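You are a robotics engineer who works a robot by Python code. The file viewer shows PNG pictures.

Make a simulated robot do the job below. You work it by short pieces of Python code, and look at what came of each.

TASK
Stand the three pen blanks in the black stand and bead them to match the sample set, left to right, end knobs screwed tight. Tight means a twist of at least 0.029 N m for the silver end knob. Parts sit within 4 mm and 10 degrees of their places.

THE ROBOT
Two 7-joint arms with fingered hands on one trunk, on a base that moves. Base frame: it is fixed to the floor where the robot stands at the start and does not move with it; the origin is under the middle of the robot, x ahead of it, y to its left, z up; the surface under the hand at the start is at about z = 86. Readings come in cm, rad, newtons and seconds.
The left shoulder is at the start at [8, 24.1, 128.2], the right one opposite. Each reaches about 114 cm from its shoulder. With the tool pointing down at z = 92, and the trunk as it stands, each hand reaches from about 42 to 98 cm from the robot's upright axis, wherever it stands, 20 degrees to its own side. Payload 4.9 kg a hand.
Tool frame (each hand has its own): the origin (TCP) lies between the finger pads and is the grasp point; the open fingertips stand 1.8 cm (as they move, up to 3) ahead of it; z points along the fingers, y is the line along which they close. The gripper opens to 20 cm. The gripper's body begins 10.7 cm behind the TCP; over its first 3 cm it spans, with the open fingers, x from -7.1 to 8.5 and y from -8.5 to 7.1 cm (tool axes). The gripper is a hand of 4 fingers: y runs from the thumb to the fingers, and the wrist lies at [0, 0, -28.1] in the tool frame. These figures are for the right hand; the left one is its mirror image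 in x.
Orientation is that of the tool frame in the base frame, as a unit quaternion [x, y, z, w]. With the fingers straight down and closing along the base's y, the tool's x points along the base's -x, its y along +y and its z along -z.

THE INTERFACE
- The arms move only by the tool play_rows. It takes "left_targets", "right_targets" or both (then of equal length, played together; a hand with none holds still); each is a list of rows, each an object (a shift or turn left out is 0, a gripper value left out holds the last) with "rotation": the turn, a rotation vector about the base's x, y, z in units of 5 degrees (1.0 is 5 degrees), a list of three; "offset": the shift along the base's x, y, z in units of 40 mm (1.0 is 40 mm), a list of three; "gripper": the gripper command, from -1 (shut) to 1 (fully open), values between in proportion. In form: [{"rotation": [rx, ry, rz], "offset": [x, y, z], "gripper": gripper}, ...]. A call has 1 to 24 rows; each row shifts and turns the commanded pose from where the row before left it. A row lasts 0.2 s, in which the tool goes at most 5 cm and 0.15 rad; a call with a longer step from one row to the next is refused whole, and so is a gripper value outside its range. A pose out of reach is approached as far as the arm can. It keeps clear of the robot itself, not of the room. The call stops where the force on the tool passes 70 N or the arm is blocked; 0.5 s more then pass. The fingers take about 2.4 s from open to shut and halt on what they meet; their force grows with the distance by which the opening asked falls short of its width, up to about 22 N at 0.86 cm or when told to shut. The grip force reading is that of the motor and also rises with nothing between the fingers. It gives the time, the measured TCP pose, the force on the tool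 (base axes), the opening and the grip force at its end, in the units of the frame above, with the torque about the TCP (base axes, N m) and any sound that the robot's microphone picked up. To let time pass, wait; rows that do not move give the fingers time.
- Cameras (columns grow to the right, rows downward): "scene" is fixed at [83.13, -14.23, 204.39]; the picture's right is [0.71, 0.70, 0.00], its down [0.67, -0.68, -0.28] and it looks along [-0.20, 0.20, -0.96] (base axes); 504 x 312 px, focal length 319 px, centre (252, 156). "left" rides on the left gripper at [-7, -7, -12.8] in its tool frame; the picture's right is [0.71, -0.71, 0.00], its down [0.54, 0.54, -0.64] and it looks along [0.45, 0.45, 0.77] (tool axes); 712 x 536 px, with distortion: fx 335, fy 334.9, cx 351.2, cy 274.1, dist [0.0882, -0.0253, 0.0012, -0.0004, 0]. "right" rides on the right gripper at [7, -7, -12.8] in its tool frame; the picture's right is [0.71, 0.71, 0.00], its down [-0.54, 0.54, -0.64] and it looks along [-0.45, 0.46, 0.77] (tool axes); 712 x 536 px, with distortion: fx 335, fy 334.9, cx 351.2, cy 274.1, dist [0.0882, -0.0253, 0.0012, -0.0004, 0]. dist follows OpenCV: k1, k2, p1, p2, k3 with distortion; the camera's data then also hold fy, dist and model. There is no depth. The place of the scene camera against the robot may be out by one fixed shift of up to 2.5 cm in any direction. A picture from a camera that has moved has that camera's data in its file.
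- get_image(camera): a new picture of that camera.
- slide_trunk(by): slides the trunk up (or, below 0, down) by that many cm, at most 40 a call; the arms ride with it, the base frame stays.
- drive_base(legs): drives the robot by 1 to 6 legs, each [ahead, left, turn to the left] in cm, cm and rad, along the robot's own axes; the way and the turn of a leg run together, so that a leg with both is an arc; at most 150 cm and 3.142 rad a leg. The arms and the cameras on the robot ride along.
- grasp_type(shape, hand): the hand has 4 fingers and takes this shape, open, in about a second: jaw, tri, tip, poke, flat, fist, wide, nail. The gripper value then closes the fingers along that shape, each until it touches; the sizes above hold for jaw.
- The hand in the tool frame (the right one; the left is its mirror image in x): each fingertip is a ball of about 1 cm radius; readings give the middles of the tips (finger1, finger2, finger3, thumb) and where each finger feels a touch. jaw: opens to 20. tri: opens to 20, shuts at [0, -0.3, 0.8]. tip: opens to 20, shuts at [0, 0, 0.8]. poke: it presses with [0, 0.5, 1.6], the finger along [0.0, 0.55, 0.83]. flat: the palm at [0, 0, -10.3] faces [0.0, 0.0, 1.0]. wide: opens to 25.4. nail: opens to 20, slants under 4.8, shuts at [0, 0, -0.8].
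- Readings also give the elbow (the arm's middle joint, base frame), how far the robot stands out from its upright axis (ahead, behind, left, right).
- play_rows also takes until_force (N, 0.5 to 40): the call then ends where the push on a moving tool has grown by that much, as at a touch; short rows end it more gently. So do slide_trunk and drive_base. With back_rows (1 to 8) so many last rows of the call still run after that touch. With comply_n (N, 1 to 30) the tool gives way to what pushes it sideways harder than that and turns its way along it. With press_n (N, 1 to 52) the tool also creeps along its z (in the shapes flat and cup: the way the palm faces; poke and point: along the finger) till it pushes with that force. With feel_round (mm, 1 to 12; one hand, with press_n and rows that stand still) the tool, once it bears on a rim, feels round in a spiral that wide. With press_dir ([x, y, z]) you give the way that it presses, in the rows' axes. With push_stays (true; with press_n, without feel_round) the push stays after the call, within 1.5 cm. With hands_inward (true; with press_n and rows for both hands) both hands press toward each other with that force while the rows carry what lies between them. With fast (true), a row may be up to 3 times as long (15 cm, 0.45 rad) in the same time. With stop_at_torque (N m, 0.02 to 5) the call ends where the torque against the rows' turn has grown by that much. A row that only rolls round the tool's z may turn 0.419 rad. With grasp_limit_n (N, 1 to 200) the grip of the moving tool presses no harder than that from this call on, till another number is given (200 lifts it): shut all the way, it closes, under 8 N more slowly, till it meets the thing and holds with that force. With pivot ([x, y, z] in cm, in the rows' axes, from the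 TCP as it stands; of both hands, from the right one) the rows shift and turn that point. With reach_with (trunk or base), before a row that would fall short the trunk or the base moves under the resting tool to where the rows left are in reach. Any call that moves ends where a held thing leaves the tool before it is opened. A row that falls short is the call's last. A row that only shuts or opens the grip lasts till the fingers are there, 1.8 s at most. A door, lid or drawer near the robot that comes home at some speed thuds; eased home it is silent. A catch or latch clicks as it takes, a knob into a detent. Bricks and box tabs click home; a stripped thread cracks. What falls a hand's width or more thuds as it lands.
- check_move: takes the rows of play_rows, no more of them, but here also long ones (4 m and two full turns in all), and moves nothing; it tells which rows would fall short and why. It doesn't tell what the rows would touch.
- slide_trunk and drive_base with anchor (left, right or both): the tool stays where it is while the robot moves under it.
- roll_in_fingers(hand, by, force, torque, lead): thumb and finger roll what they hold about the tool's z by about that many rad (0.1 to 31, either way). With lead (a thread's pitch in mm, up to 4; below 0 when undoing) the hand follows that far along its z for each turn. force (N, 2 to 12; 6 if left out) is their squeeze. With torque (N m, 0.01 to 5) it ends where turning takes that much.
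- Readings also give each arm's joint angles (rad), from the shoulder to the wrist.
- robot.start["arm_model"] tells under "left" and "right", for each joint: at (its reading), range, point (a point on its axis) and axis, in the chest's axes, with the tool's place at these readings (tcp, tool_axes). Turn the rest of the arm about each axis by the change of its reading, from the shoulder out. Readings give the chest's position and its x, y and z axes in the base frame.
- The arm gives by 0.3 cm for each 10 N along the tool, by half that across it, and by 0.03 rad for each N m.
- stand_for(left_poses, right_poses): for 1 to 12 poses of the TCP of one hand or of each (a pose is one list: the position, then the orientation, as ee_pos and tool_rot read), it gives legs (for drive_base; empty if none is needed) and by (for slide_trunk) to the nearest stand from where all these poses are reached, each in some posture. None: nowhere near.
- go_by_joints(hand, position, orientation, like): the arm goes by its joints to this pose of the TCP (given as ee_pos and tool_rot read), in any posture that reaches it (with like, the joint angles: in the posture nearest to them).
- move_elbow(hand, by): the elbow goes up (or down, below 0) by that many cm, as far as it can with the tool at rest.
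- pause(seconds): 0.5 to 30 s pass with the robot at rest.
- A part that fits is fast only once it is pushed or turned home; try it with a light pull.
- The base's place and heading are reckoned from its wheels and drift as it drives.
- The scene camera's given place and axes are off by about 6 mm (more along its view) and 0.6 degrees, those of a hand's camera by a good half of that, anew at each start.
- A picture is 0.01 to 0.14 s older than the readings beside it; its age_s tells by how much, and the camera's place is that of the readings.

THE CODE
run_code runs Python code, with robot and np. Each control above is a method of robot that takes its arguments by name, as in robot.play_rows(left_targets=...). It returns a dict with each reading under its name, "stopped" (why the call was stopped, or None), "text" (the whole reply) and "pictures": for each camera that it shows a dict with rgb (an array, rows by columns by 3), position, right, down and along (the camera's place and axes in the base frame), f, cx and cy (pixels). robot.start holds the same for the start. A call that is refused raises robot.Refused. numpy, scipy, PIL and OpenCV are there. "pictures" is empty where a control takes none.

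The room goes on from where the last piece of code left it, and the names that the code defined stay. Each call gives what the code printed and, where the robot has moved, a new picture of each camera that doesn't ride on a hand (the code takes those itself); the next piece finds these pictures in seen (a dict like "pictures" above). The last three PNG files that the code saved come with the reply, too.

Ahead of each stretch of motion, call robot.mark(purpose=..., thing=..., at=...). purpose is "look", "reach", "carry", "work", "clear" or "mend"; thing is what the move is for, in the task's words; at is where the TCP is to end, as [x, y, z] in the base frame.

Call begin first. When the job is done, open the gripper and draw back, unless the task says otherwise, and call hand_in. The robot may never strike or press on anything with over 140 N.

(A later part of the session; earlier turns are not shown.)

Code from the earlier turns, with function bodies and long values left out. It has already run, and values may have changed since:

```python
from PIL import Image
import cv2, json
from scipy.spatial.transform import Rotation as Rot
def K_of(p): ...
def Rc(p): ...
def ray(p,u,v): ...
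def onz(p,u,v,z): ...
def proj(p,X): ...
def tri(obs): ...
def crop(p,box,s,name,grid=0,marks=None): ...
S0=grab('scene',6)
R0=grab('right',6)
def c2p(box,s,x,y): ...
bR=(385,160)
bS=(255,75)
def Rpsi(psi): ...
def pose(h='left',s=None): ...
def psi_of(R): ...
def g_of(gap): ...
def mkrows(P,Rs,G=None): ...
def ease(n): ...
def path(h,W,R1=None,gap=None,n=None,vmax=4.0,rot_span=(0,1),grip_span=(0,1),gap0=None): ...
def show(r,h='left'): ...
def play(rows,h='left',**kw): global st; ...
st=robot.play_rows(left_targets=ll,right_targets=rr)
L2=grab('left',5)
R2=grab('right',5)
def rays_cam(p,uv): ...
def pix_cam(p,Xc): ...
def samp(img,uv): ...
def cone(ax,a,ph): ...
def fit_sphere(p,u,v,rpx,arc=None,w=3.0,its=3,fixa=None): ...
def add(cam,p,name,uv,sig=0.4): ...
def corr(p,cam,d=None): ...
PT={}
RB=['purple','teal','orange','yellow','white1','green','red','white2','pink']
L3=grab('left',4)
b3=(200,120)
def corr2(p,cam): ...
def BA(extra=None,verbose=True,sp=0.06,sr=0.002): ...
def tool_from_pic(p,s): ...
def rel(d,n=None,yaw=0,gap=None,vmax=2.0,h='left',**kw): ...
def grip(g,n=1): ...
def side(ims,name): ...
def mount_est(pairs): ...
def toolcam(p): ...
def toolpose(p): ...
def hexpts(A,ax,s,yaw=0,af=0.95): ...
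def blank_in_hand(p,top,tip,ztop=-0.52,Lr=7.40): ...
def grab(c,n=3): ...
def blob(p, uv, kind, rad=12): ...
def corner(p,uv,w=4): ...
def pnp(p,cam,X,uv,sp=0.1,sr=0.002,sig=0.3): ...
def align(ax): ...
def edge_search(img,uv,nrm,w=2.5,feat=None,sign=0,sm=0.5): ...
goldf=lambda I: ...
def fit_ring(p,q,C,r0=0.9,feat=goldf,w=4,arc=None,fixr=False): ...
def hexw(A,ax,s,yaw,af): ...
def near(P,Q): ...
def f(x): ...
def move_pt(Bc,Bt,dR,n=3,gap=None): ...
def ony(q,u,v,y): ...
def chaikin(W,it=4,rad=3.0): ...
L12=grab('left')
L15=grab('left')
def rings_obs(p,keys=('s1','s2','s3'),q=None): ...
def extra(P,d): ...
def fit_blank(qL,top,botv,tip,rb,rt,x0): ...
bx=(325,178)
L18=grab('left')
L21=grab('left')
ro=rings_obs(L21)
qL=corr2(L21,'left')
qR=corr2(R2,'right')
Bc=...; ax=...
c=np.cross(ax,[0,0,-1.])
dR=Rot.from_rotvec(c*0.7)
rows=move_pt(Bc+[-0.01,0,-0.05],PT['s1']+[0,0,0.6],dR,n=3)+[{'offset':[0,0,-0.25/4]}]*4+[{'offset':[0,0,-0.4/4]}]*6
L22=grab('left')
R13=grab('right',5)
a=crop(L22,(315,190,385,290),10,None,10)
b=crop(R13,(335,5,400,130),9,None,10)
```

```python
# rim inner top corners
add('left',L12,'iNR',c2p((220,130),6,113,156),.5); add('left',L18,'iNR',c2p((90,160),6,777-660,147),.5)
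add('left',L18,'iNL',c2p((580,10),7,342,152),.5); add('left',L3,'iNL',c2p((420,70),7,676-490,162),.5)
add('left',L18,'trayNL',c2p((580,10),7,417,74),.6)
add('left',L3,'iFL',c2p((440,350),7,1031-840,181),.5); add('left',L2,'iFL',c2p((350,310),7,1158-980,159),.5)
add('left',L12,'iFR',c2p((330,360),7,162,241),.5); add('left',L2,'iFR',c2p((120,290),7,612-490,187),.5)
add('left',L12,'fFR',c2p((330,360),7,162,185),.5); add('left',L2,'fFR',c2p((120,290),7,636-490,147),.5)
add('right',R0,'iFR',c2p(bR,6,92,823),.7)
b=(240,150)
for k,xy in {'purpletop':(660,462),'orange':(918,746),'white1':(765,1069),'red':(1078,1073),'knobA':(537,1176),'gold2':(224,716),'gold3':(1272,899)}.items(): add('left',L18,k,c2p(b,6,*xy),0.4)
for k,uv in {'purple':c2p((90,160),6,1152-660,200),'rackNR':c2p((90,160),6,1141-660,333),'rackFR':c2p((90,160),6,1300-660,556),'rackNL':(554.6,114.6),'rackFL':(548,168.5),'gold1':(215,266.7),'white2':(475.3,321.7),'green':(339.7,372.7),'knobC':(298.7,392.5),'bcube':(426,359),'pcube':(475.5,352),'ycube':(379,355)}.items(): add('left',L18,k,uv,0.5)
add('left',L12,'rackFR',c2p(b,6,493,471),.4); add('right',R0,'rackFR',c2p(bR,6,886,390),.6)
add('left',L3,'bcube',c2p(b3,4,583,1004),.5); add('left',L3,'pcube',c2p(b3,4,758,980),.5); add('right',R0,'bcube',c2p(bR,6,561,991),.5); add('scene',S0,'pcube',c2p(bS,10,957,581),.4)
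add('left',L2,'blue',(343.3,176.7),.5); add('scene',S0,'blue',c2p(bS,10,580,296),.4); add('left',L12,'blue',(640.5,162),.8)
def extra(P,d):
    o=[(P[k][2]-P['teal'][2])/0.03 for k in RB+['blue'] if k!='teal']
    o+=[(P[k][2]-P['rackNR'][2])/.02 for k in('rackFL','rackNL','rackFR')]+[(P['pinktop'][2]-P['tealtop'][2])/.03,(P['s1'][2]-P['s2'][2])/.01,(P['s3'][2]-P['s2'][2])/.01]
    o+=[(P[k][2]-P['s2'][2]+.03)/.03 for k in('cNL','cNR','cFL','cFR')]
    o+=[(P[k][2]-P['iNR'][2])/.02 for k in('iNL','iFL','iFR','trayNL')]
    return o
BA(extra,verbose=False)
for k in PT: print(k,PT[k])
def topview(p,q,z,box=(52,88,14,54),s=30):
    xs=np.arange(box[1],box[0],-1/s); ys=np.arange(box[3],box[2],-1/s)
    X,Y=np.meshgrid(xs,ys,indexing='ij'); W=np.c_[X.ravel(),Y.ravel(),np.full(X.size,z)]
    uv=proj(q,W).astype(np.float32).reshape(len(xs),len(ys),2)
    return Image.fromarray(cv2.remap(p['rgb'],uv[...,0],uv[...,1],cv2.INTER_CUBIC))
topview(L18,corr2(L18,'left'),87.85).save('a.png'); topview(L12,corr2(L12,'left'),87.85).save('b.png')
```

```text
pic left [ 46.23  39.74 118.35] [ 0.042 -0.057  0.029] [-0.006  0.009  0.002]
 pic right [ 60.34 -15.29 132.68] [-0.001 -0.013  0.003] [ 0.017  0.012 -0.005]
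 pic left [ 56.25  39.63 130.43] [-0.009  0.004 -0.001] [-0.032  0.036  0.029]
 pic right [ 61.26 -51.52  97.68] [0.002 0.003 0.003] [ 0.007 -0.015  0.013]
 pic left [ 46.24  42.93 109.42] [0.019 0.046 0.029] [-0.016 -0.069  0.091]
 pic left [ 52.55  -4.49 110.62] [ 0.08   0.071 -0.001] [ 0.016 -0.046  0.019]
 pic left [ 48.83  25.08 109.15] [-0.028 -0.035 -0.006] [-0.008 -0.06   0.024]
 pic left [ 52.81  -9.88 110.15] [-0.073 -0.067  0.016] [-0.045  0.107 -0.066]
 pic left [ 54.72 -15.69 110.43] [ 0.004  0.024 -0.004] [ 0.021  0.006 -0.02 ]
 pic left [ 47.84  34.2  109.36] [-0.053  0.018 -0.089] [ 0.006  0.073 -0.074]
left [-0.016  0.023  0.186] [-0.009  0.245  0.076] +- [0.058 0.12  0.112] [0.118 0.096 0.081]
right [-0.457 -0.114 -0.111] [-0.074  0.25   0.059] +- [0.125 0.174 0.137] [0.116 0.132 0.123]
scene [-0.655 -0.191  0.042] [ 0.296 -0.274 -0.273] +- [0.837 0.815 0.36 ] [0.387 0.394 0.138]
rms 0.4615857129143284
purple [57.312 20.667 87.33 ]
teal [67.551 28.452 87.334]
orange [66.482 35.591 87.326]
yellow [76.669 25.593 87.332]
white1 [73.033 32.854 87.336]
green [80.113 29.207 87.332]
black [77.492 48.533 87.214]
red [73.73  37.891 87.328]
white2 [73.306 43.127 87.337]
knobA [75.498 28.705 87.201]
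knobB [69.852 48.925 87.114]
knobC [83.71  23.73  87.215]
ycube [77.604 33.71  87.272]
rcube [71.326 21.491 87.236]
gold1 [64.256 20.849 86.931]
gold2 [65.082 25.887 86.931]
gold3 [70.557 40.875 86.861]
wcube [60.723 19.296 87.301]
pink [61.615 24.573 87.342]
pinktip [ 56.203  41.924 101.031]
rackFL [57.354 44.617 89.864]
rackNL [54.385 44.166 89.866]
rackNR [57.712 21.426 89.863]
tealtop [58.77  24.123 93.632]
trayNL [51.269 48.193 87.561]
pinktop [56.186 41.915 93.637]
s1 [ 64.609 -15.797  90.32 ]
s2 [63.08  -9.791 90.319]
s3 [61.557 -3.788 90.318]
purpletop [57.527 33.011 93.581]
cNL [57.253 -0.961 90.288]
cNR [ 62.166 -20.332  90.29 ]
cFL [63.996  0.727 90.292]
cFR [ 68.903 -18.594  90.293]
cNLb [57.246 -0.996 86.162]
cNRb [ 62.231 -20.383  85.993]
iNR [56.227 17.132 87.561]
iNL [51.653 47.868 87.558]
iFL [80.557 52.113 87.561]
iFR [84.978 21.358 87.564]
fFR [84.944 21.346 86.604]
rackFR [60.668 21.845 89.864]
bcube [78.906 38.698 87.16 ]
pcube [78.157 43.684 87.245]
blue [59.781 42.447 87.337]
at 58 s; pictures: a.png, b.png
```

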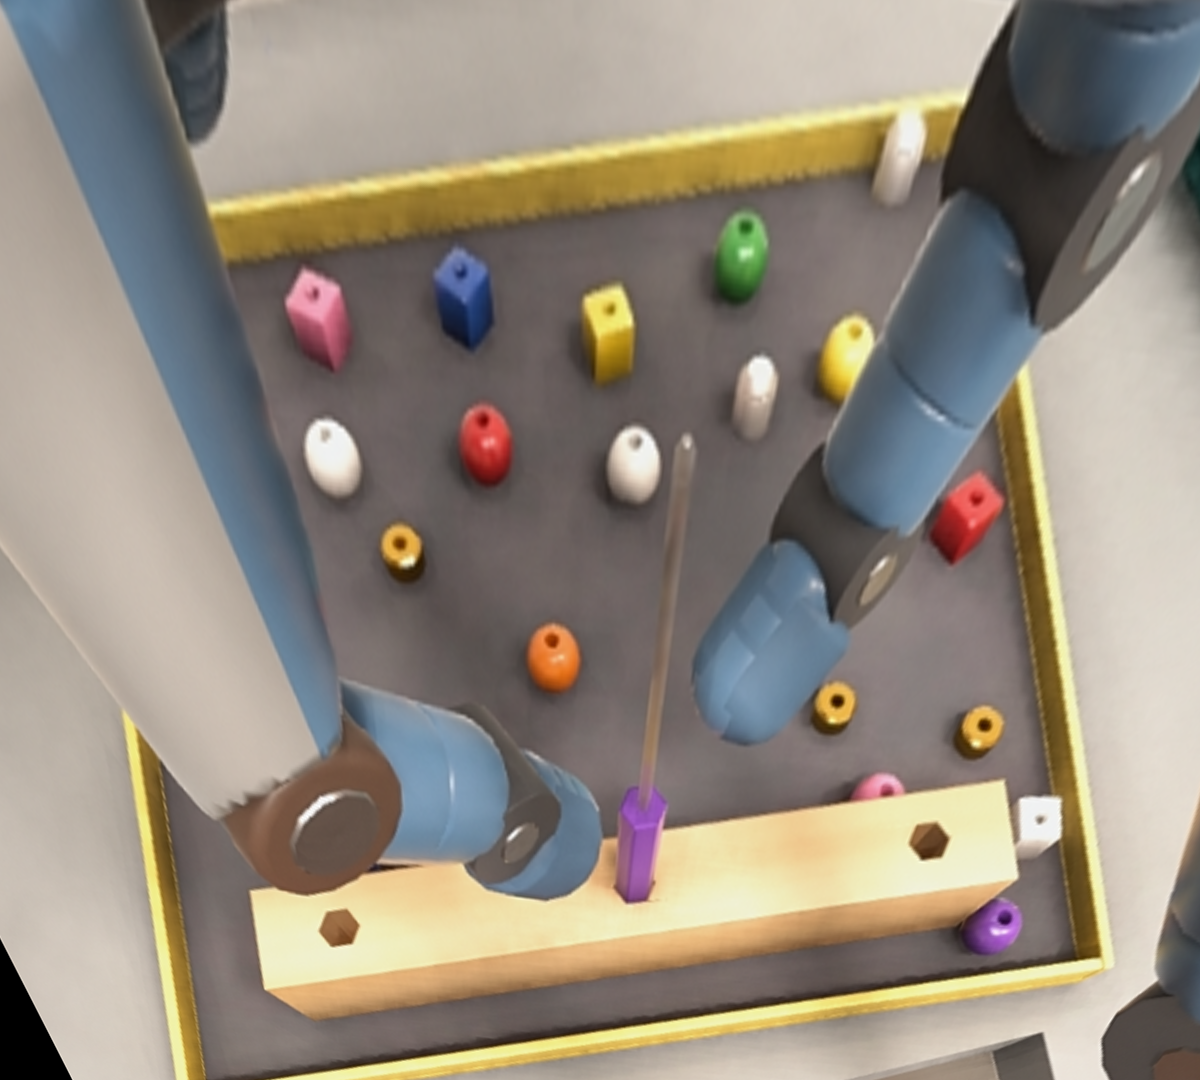

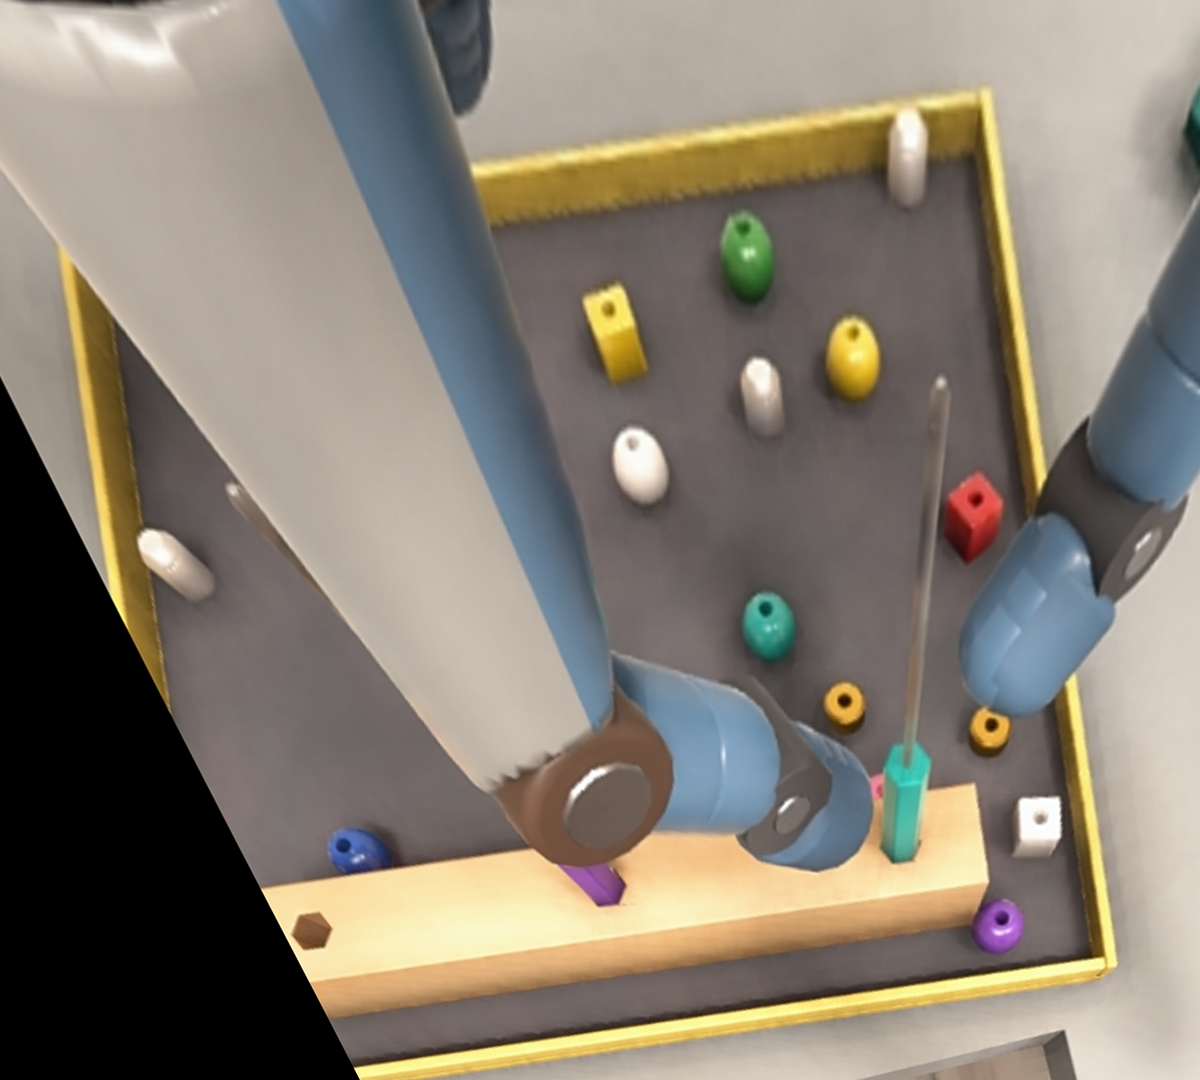

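```python
O=PT['iNR'][:2].copy(); W_=(PT['iNL']-PT['iNR'])[:2]+(PT['iFL']-PT['iFR'])[:2]; W_/=np.linalg.norm(W_); U_=np.array([W_[1],-W_[0]])
def uw(P): P=np.array(P)[...,:2]-O; return np.stack([P@U_,P@W_],-1)
RAD={k:0.8 for k in RB+['blue','black']}; RAD.update({k:0.92 for k in('rcube','ycube','wcube','bcube','pcube')}); RAD.update({k:0.6 for k in('gold1','gold2','gold3','knobA','knobB','knobC')})
TU,TW=uw(PT['iFL']); RK=np.r_[uw(PT['rackNR']),uw(PT['rackFL'])]; print(TU,TW,RK, np.degrees(np.arctan2(U_[1],U_[0])))
for k in RAD: print(k,uw(PT[k]),end='; ')
print()
def boxd(P,b):
    d=np.maximum(np.array(b[:2])-P,P-np.array(b[2:])); return np.linalg.norm(np.maximum(d,0),axis=-1)+np.minimum(d.max(-1),0)
def rimd(P): return np.abs(boxd(P,[-.2,-.2,TU+.2,TW+.2]))-0.2
def clear(k,psi,left,gap=2.6,off=(0,0)):
    R=Rpsi(psi); c=np.r_[PT[k][:2]+np.array(off),0]
    pin=np.array([[x,s*y,0] for s in(1,-1) for y in (RAD[k]*0.8+0.9,gap/2+1.1) for x in(-.25,.25)]); spr=np.array([[s*x,0,0] for s in(1,-1) for x in np.arange(12,14.7,.5)])
    out=[]
    for pts,r in((pin,0.92),(spr,1.2)):
        Pw=c+R.apply(pts); P=uw(Pw)
        ds={'rack':boxd(P,RK).min()-r,'rim':rimd(P).min()-r}
        for j in left:
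            if j!=k: ds[j]=np.linalg.norm(P-uw(PT[j]),axis=1).min()-r-RAD[j]
        ds['wall']=(101-(Pw[:,:2]@[.973,.23])).min()-r
        if pts is spr:
            ds['shirt']=(Pw[:,1]-(12+(Pw[:,0]-70)*0.3)+np.maximum(66-Pw[:,0],0)*3).min()-r
        m=min(ds,key=ds.get); out.append((round(float(ds[m]),1),m))
    return out
order=['gold2','white1','rcube','pink','orange','blue','ycube','teal','gold1','white2','purple','yellow','gold3','green','wcube','knobA','knobB','knobC']
left=set(RAD)
for k in order:
    s=''
    for psi in range(-200,-20,10):
        a,b=clear(k,psi,left)
        if a[0]>-0.3: s+=f" {psi}:{a[0]}/{b[0]}{'' if b[0]>0.3 else b[1]}"
    print(k,s); left.discard(k)
print(onz(corr(R0,'right'),420,180,88),onz(corr(R0,'right'),374,281,88),onz(corr(R0,'right'),296,136,88))
```

```text
29.137004664236823 31.091316768941578 [ 2.091  4.033  5.094 27.033] 8.321998049894551
purple [1.586 3.341]; teal [12.843  9.562]; orange [12.819 16.78 ]; yellow [21.452  5.414]; white1 [18.905 13.125]; green [25.383  8.491]; red [20.323 18.008]; white2 [20.662 23.249]; pink [6.408 6.583]; blue [ 7.181 24.534]; black [25.586 27.992]; rcube [15.571  2.127]; ycube [23.552 13.309]; wcube [4.762 1.49 ]; bcube [25.561 18.057]; pcube [25.543 23.099]; gold1 [8.483 2.516]; gold2 [10.03   7.381]; gold3 [17.616 21.419]; knobA [20.744  8.662]; knobB [18.083 29.487]; knobC [28.149  2.55 ]; 
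gold2  -190:0.1/-0.2rim -180:0.5/-1.5yellow -170:0.9/-0.9green -160:1.2/-0.3knobA -150:1.5/-1.5ycube -140:1.5/-1.4rim -130:1.3/-1.0rim -120:0.9/-0.5red -110:0.5/-0.3gold3 -100:0.1/0.2orange -90:-0.2/0.7
white1  -200:1.0/-1.3rim -190:1.0/-1.2rack -180:1.0/-1.7rack -170:1.0/-1.9rack -160:0.9/-1.6rack -150:0.9/-0.9rack -140:0.9/-1.2rim -130:1.0/-1.4rim -120:1.2/-1.1pcube -110:0.8/-1.0pcube -100:0.6/-1.5rcube -90:0.4/-1.4rim -80:0.4/-1.2rim -70:0.4/-1.3rim -60:0.5/-1.3rim -50:0.8/-0.4rim -40:1.1/-1.7knobC -30:1.1/-1.2rim
rcube  -110:-0.2/-4.2shirt -100:0.2/-5.6shirt -90:0.6/-6.6shirt -80:0.9/-7.1shirt -70:0.5/-7.2shirt -60:0.1/-6.8shirt
pink  -180:-0.2/-0.8yellow -170:0.1/-0.3yellow
orange  -200:2.8/-1.4rack -190:3.0/-1.4ycube -180:3.1/-1.2rim -170:3.1/-1.4rim -160:3.1/-1.2rim -150:3.2/-1.4rim -140:3.4/-1.7rack -130:3.7/-2.6rack -120:4.1/-2.5rack -110:4.0/-0.4knobB -100:3.7/-1.3gold1 -90:3.5/-1.2rim -80:3.4/-1.4rim -70:3.1/-1.1rim -60:2.9/-0.4rim -50:2.8/-0.6yellow -40:2.7/-1.8rack -30:2.7/-2.5rack
blue  -200:-0.2/-1.5red -190:0.2/-0.6gold3 -180:0.6/-1.3white2 -170:0.8/-0.3white2 -160:0.4/0.9 -150:0.0/-1.2knobB
ycube  -200:0.9/3.4 -190:0.9/3.2 -180:1.0/2.4 -170:1.1/1.6 -160:1.0/-0.3teal -150:1.0/-1.2teal -140:1.0/0.6 -130:1.2/1.8 -120:1.4/0.3rim -110:1.7/-1.3rim -100:2.1/-1.2rim -90:2.3/-1.7black -80:2.3/-1.4rim -70:2.2/-1.2rim -60:1.8/-1.4knobC -50:1.4/-0.9rim -40:1.1/0.4 -30:1.0/1.7
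teal  -200:4.4/-1.4rack -190:4.4/-1.2rim -180:4.5/-1.2green -170:4.7/-1.4rim -160:5.0/-1.2rim -150:5.4/-1.4rim -140:5.0/-1.4purple -130:4.6/-1.3rim -120:4.4/-1.4rim -110:4.1/-0.7white2 -100:4.0/-1.0gold3 -90:4.0/0.7 -80:4.0/0.8 -70:4.1/0.6 -60:4.3/-0.0rim -50:4.5/-1.1rack -40:4.4/-2.6rack -30:4.4/-2.5rack
gold1  -120:-0.1/3.0 -110:0.2/3.7 -100:0.2/5.1 -90:-0.1/0.1shirt -40:-0.2/-3.3shirt
white2  -200:0.2/-0.2rim -190:0.6/0.8 -180:1.0/0.0rack -170:1.1/-0.1rack -160:1.2/0.2rack -150:1.4/0.9 -140:1.6/0.1rim -130:1.6/-1.1rim -120:1.2/-0.0rim -110:0.9/1.1 -100:0.7/1.9 -90:0.5/0.4 -80:0.1/-1.4knobA -70:-0.2/-0.1green -30:-0.2/-1.4rim
purple 
yellow  -200:0.4/1.3 -190:-0.0/1.4 -130:-0.1/-0.3rim -120:0.3/-1.3rim -110:0.8/-1.7shirt -100:1.1/-3.1shirt -90:1.4/-4.1shirt -80:1.4/-4.6shirt -70:1.1/-4.7shirt -60:0.9/-4.3shirt -50:0.9/-3.5shirt -40:0.9/-2.3shirt -30:0.8/-0.6shirt
gold3  -200:2.0/-1.2rim -190:1.7/-2.3rack -180:1.3/-2.5rack -170:0.9/-2.7rack -160:0.5/-2.5rack -150:0.3/-2.2rack -140:0.2/-1.2rim -130:0.2/-1.2rim -120:0.3/-1.3rim -110:0.5/-0.7rim -100:0.8/0.1rim -90:1.1/0.6 -80:1.5/0.7 -70:1.9/-1.3knobA -60:2.2/-0.1rim -50:2.4/-1.4green -40:2.5/-1.2rim -30:2.3/-1.1rim
green  -200:1.5/3.0 -190:1.8/1.8 -180:2.2/1.0 -170:2.5/0.7 -160:2.1/0.7 -150:1.7/1.2 -140:1.4/-0.3rim -130:1.1/-1.4rim -120:0.8/-0.7rim -110:0.6/0.3rim -100:0.5/-1.4rim -90:0.4/-1.5shirt -80:0.4/-2.1shirt -70:0.4/-2.1shirt -60:0.5/-1.8shirt -50:0.7/-0.9shirt -40:0.9/0.3shirt -30:1.1/2.0
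wcube  -90:-0.0/0.2rack -80:0.3/-2.0rack -70:-0.2/-5.3shirt
knobA  -200:5.5/0.6 -190:5.3/0.7 -180:5.2/0.1rack -170:5.2/-0.0rack -160:5.2/0.3rack -150:5.3/1.1 -140:5.5/-0.2rim -130:5.7/-1.3rim -120:5.4/-1.3rim -110:5.2/-0.7bcube -100:5.1/-1.4pcube -90:5.1/-0.6shirt -80:5.1/-1.2shirt -70:5.1/-1.3shirt -60:5.2/-0.9shirt -50:5.3/-0.0rim -40:5.5/-1.3rim -30:5.7/-0.6rim
knobB  -90:0.1/2.0 -80:0.4/-0.0red -70:-0.0/-1.7red
knobC 
[68.026  5.51  88.   ] [85.258 14.841 88.   ] [ 75.652 -10.46   88.   ]
at 58 s; pictures: none, as the robot has not moved
```

```python
robot.mark(purpose='clear',thing='purple pen blank',at=[64.8,-15.7,106.5])
play(grip(g_of(3.0)))
L23=grab('left')
P=PT['gold2']
robot.mark(purpose='reach',thing='gold spacer bead',at=[P[0],P[1],88.4])
p,R=pose()
rows=path('left',[[p[0],p[1],106.0],[P[0],P[1]-4,105.0],[P[0],P[1],91.6]],-112,gap=2.5,vmax=4.6,rot_span=(0.25,0.8),grip_span=(0.3,0.6))
print(len(rows)); play(rows); print(st['left_fingertips'])
L24=grab('left'); R14=grab('right',8)
q=corr(L24,'left')
crop(L24,(0,0,712,536),2,'b.png',50); crop(L24,(260,150,440,320),7,'a.png',20,marks=proj(q,[PT['gold2'],PT['pink']]))
crop(R14,(335,5,410,160),8,'c.png',10)
```

```text
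t=59.2 left pos [ 64.82 -15.57  93.18] psi -135.80 z [-0.007 -0.005 -1.   ] F [0.7, 0.4, 0.3] T [-0.01, 0.01, 0.01] gap 2.87 gf 0.1 stopped=None
    ['left_mean force: [-0.08, -0.31, 0.63]', 'right_mean force: [-0.02, -0.09, -0.06]', "left joints allow a turn about the tool's z of: [3.491, -2.443]"]
19
t=63.4 left pos [65.3  25.78 91.45] psi -111.76 z [ 0.  0. -1.] F [0.1, -0.4, -0.9] T [0.01, 0.02, 0.0] gap 2.43 gf 0.1 stopped=None
    ["left joints allow a turn about the tool's z of: [3.491, -2.443]"]
[[-14.51, -0.03, -1.3], [-0.02, 2.22, 0.86], [14.26, -0.02, -1.07], [0.0, -2.21, 0.78]]
at 63 s; pictures: scene, b.png, a.png, c.png
```

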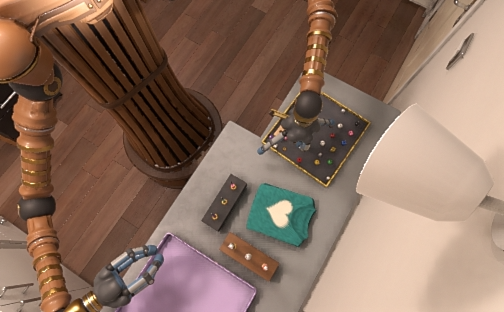

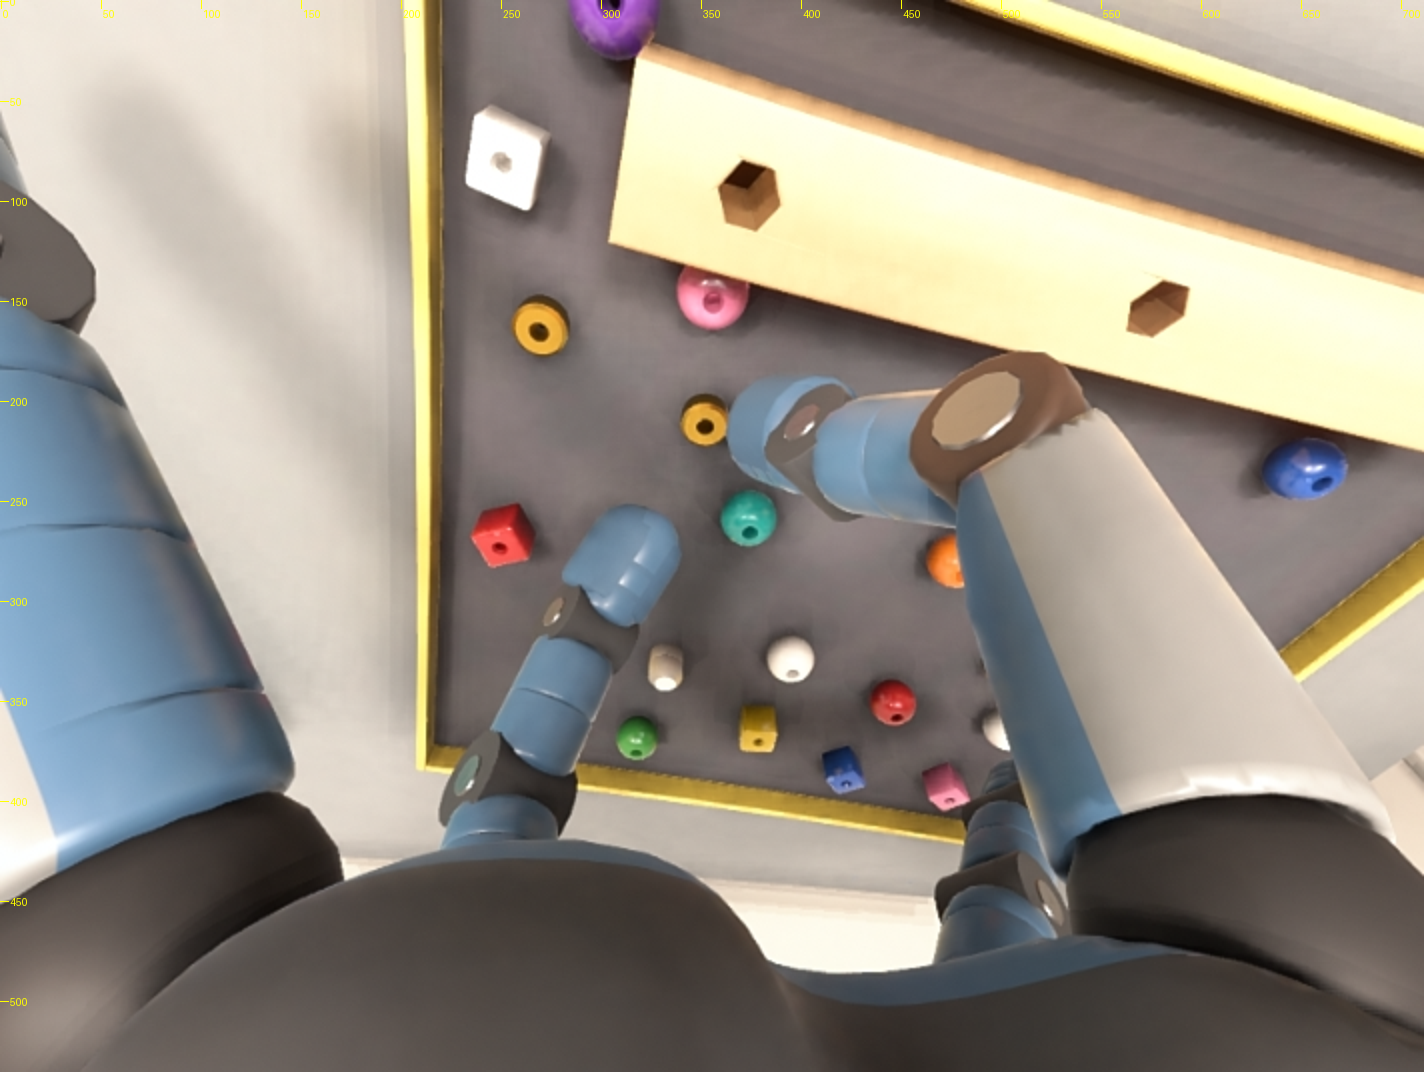

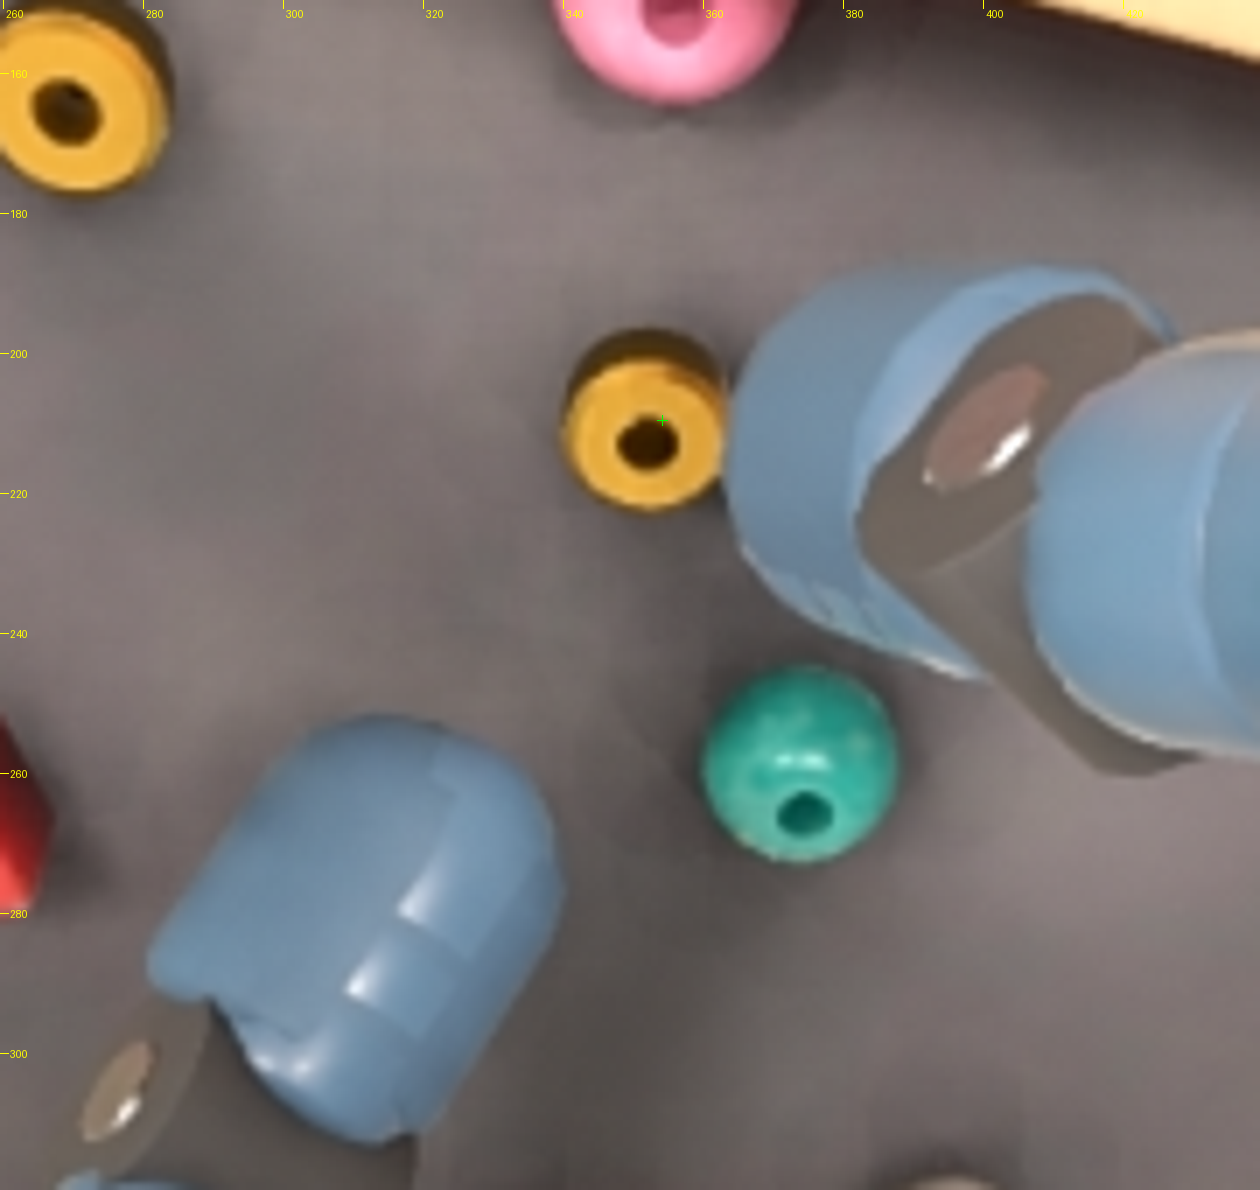

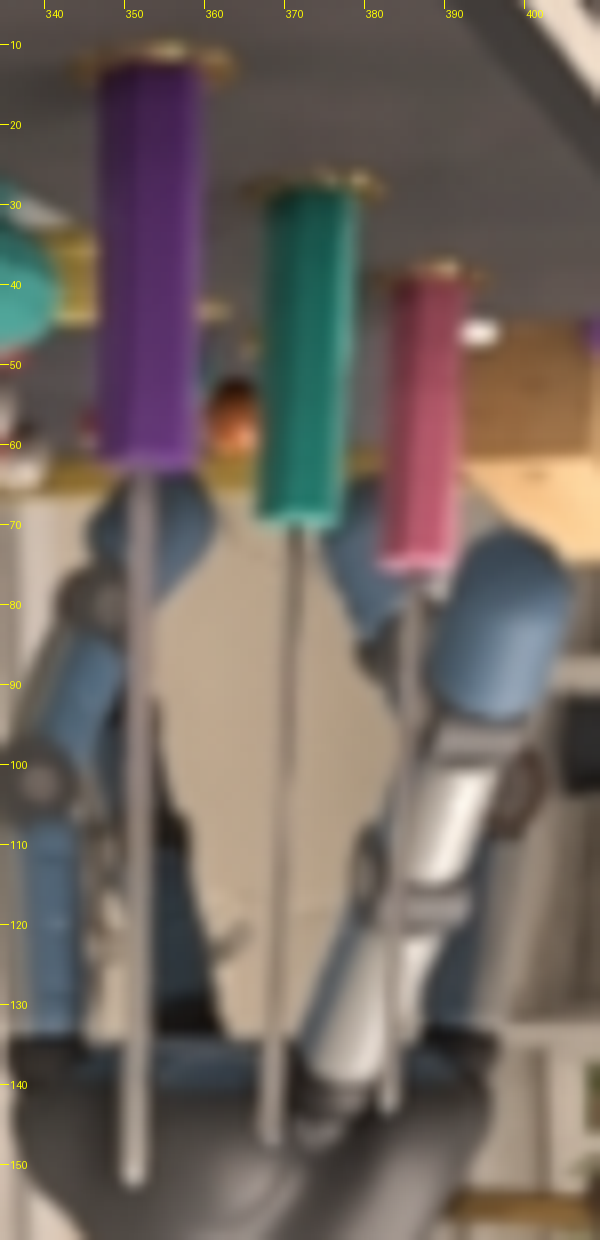

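```python
def pick_offset(p,uv,z):
    q=corr(p,'left'); X=onz(q,*uv,z); Pt,Rt=toolpose(p); t=Rt.inv().apply(X-Pt); return X,t,Rt.apply([t[0],t[1],0])
X,t,d=pick_offset(L24,c2p((260,150),7,647,440),87.25); print(X,t,d)
z0=st['left_ee_pos'][2]
rows=rel([d[0],d[1],88.9-z0],n=4)+[{'offset':[0,0,-0.15/4]}]*6
play(rows,until_force=2.5)
print(st['left_fingertips'])
L25=grab('left'); crop(L25,(280,180,420,320),7,'a.png',20)
```

```text
[65.135 25.769 87.25 ] [ 0.027 -0.141  4.231] [-0.121  0.077 -0.   ]
t=66.1 left pos [65.02 26.08 88.43] psi -111.76 z [ 0.003 -0.001 -1.   ] F [0.1, 0.0, 0.6] T [-0.01, 0.0, -0.03] gap 2.65 gf 0.2 stopped=stopped in row 10 (left hand): the force on the tool changed by as much as was asked; the commanded pose now lies on the row's line, as far along as the tool got
    ["left joints allow a turn about the tool's z of: [3.491, -2.443]", "stopped in row 10 (left hand): the force on the tool changed by as much as was asked; the commanded pose now lies on the row's line, as far along as the tool got"]
[[-14.51, -0.03, -1.3], [-0.03, 2.12, 0.69], [14.26, -0.02, -1.07], [0.0, -2.21, 0.78]]
at 66 s; pictures: scene, a.png
```

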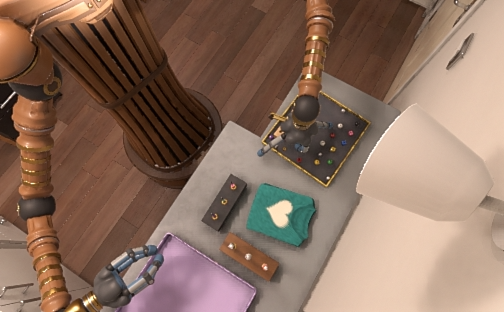

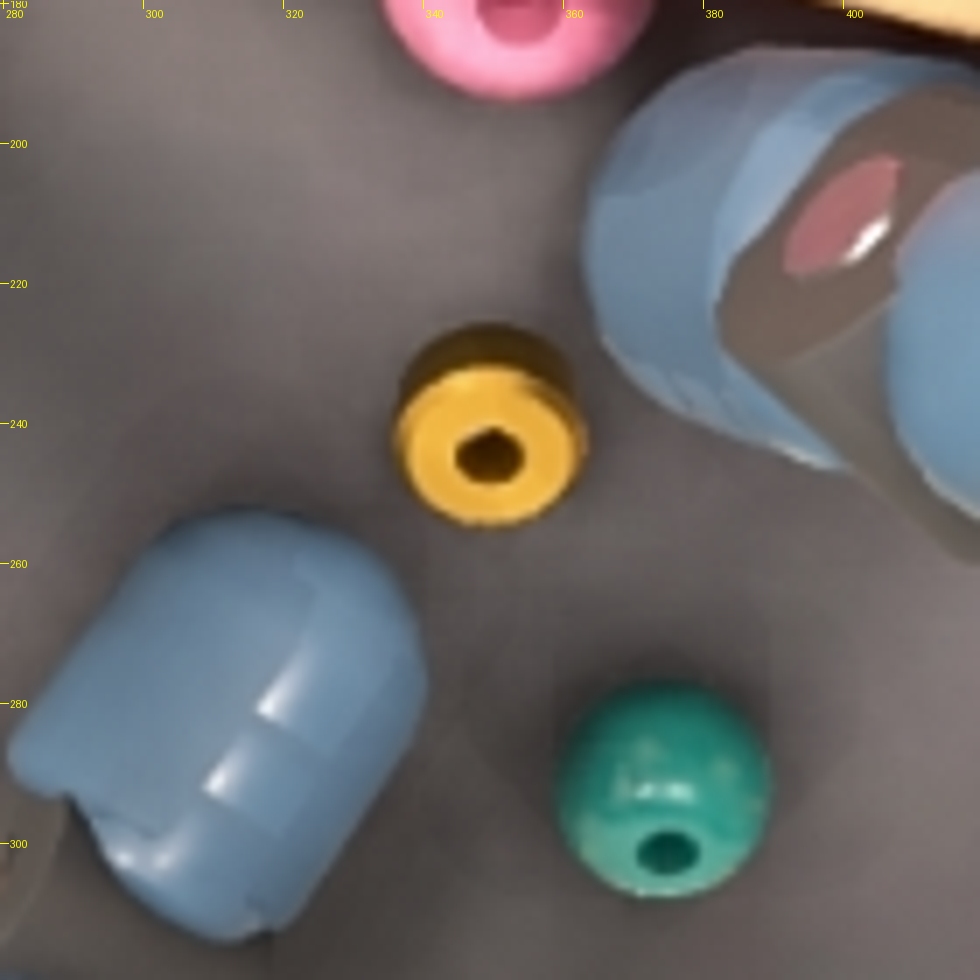

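```python
play(grip(-1),grasp_limit_n=8); print(st['left_fingertips'])
L26=grab('left')
robot.mark(purpose='carry',thing='gold spacer bead',at=[61.6,-3.8,96])
play(rel([0,0,3.2],n=4)); print(st['left_fingertips'])
L27=grab('left'); side([crop(L26,(305,200,395,300),8,None,10),crop(L27,(305,200,395,300),8,None,10)],'a.png')
```

```text
t=67.6 left pos [65.13 25.91 88.59] psi -111.86 z [ 0.004  0.001 -1.   ] F [0.1, 0.1, 4.0] T [0.01, -0.02, 0.02] gap 0.61 gf 7.0 stopped=None
    ['left_mean force: [0.35, -0.29, 1.22]', 'left_touch: [-, [0.14, 0.49, 1.31], -, [0.1, -0.43, 1.26]]', 'right_mean force: [0.05, -0.18, 0.09]', "left joints allow a turn about the tool's z of: [3.491, -2.443]"]
[[-13.46, 0.01, -0.56], [0.04, 0.91, 0.59], [13.76, -0.06, -0.59], [0.01, -0.88, 0.62]]
t=69.0 left pos [64.98 25.97 90.86] psi -111.86 z [ 0.002  0.001 -1.   ] F [1.0, 0.2, 0.9] T [-0.06, 0.0, 0.0] gap 0.4 gf 8.6 stopped=stopped in row 4 (left hand): the held thing left the tool; the commanded pose is now the measured one
    ["left joints allow a turn about the tool's z of: [3.491, -2.443]", 'stopped in row 4 (left hand): the held thing left the tool; the commanded pose is now the measured one']
[[-13.14, 0.01, -0.08], [-0.05, 0.72, 0.52], [12.75, -0.03, 0.01], [-0.05, -0.79, 0.64]]
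at 69 s; pictures: scene, a.png
```

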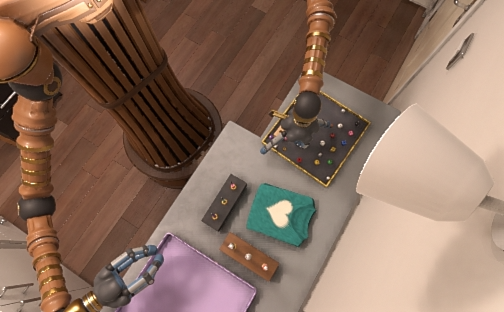

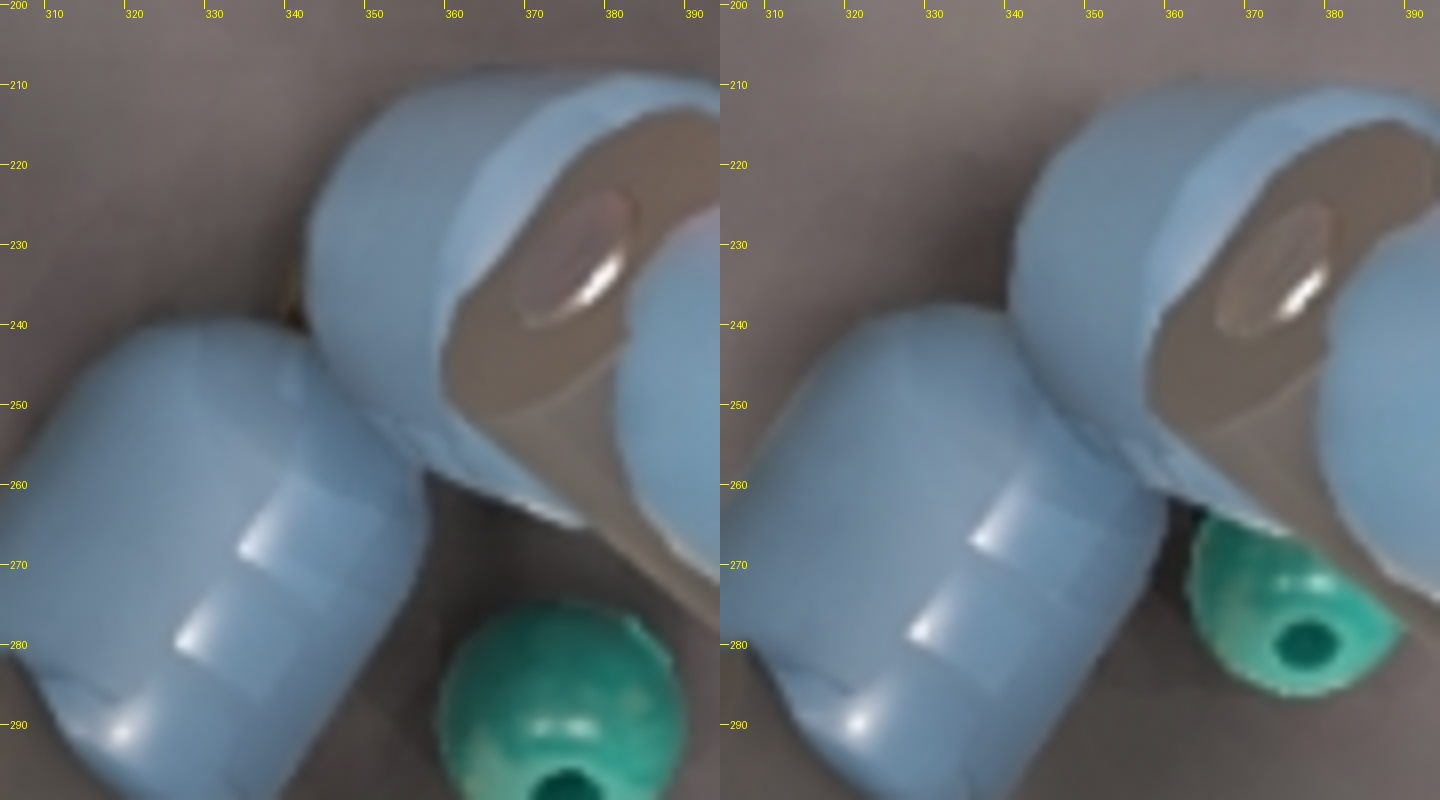

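```python
robot.mark(purpose='mend',thing='gold spacer bead',at=[65.1,25.9,92.8])
play(rel([0,0,1.9],n=3,gap=2.5))
L28=grab('left')
st=robot.grasp_type(shape='nail',hand='left'); show(st); print(st['left_fingertips'])
play(rel([0,0,-0.5],n=9,gap=2.6)); print(st['left_fingertips'])
L29=grab('left'); R15=grab('right',5)
side([crop(L28,(280,150,420,320),5,None,20),crop(L29,(280,150,420,320),5,None,20)],'a.png'); crop(L29,(0,0,712,536),2,'b.png',50)
crop(R15,(320,40,420,160),10,None,10).rotate(180).save('c.png')
```

```text
t=70.0 left pos [64.99 26.11 92.88] psi -111.86 z [ 0.002  0.001 -1.   ] F [0.3, 0.5, 0.5] T [0.0, 0.01, -0.01] gap 2.61 gf 0.1 stopped=None
    ["left joints allow a turn about the tool's z of: [3.491, -2.443]"]
t=71.0 left pos [64.99 26.09 92.87] psi -111.86 z [ 0.002  0.001 -1.   ] F [0.0, 0.6, 0.6] T [-0.02, -0.04, 0.0] gap 18.91 gf 0.2 stopped=None
[[-14.63, -0.01, -1.32], [-0.06, 10.7, 0.95], [14.65, -0.05, -1.33], [-0.02, -10.72, 0.87]]
t=79.7 left pos [64.9  25.99 92.37] psi -111.86 z [ 0.002  0.001 -1.   ] F [0.4, 1.0, 0.3] T [0.02, -0.03, 0.01] gap 2.64 gf 0.0 stopped=None
    ["left joints allow a turn about the tool's z of: [3.491, -2.443]"]
[[-14.54, -0.01, -1.36], [-0.08, 2.21, -0.82], [14.09, -0.01, -0.95], [0.02, -2.28, -0.84]]
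at 80 s; pictures: scene, a.png, b.png, c.png
```

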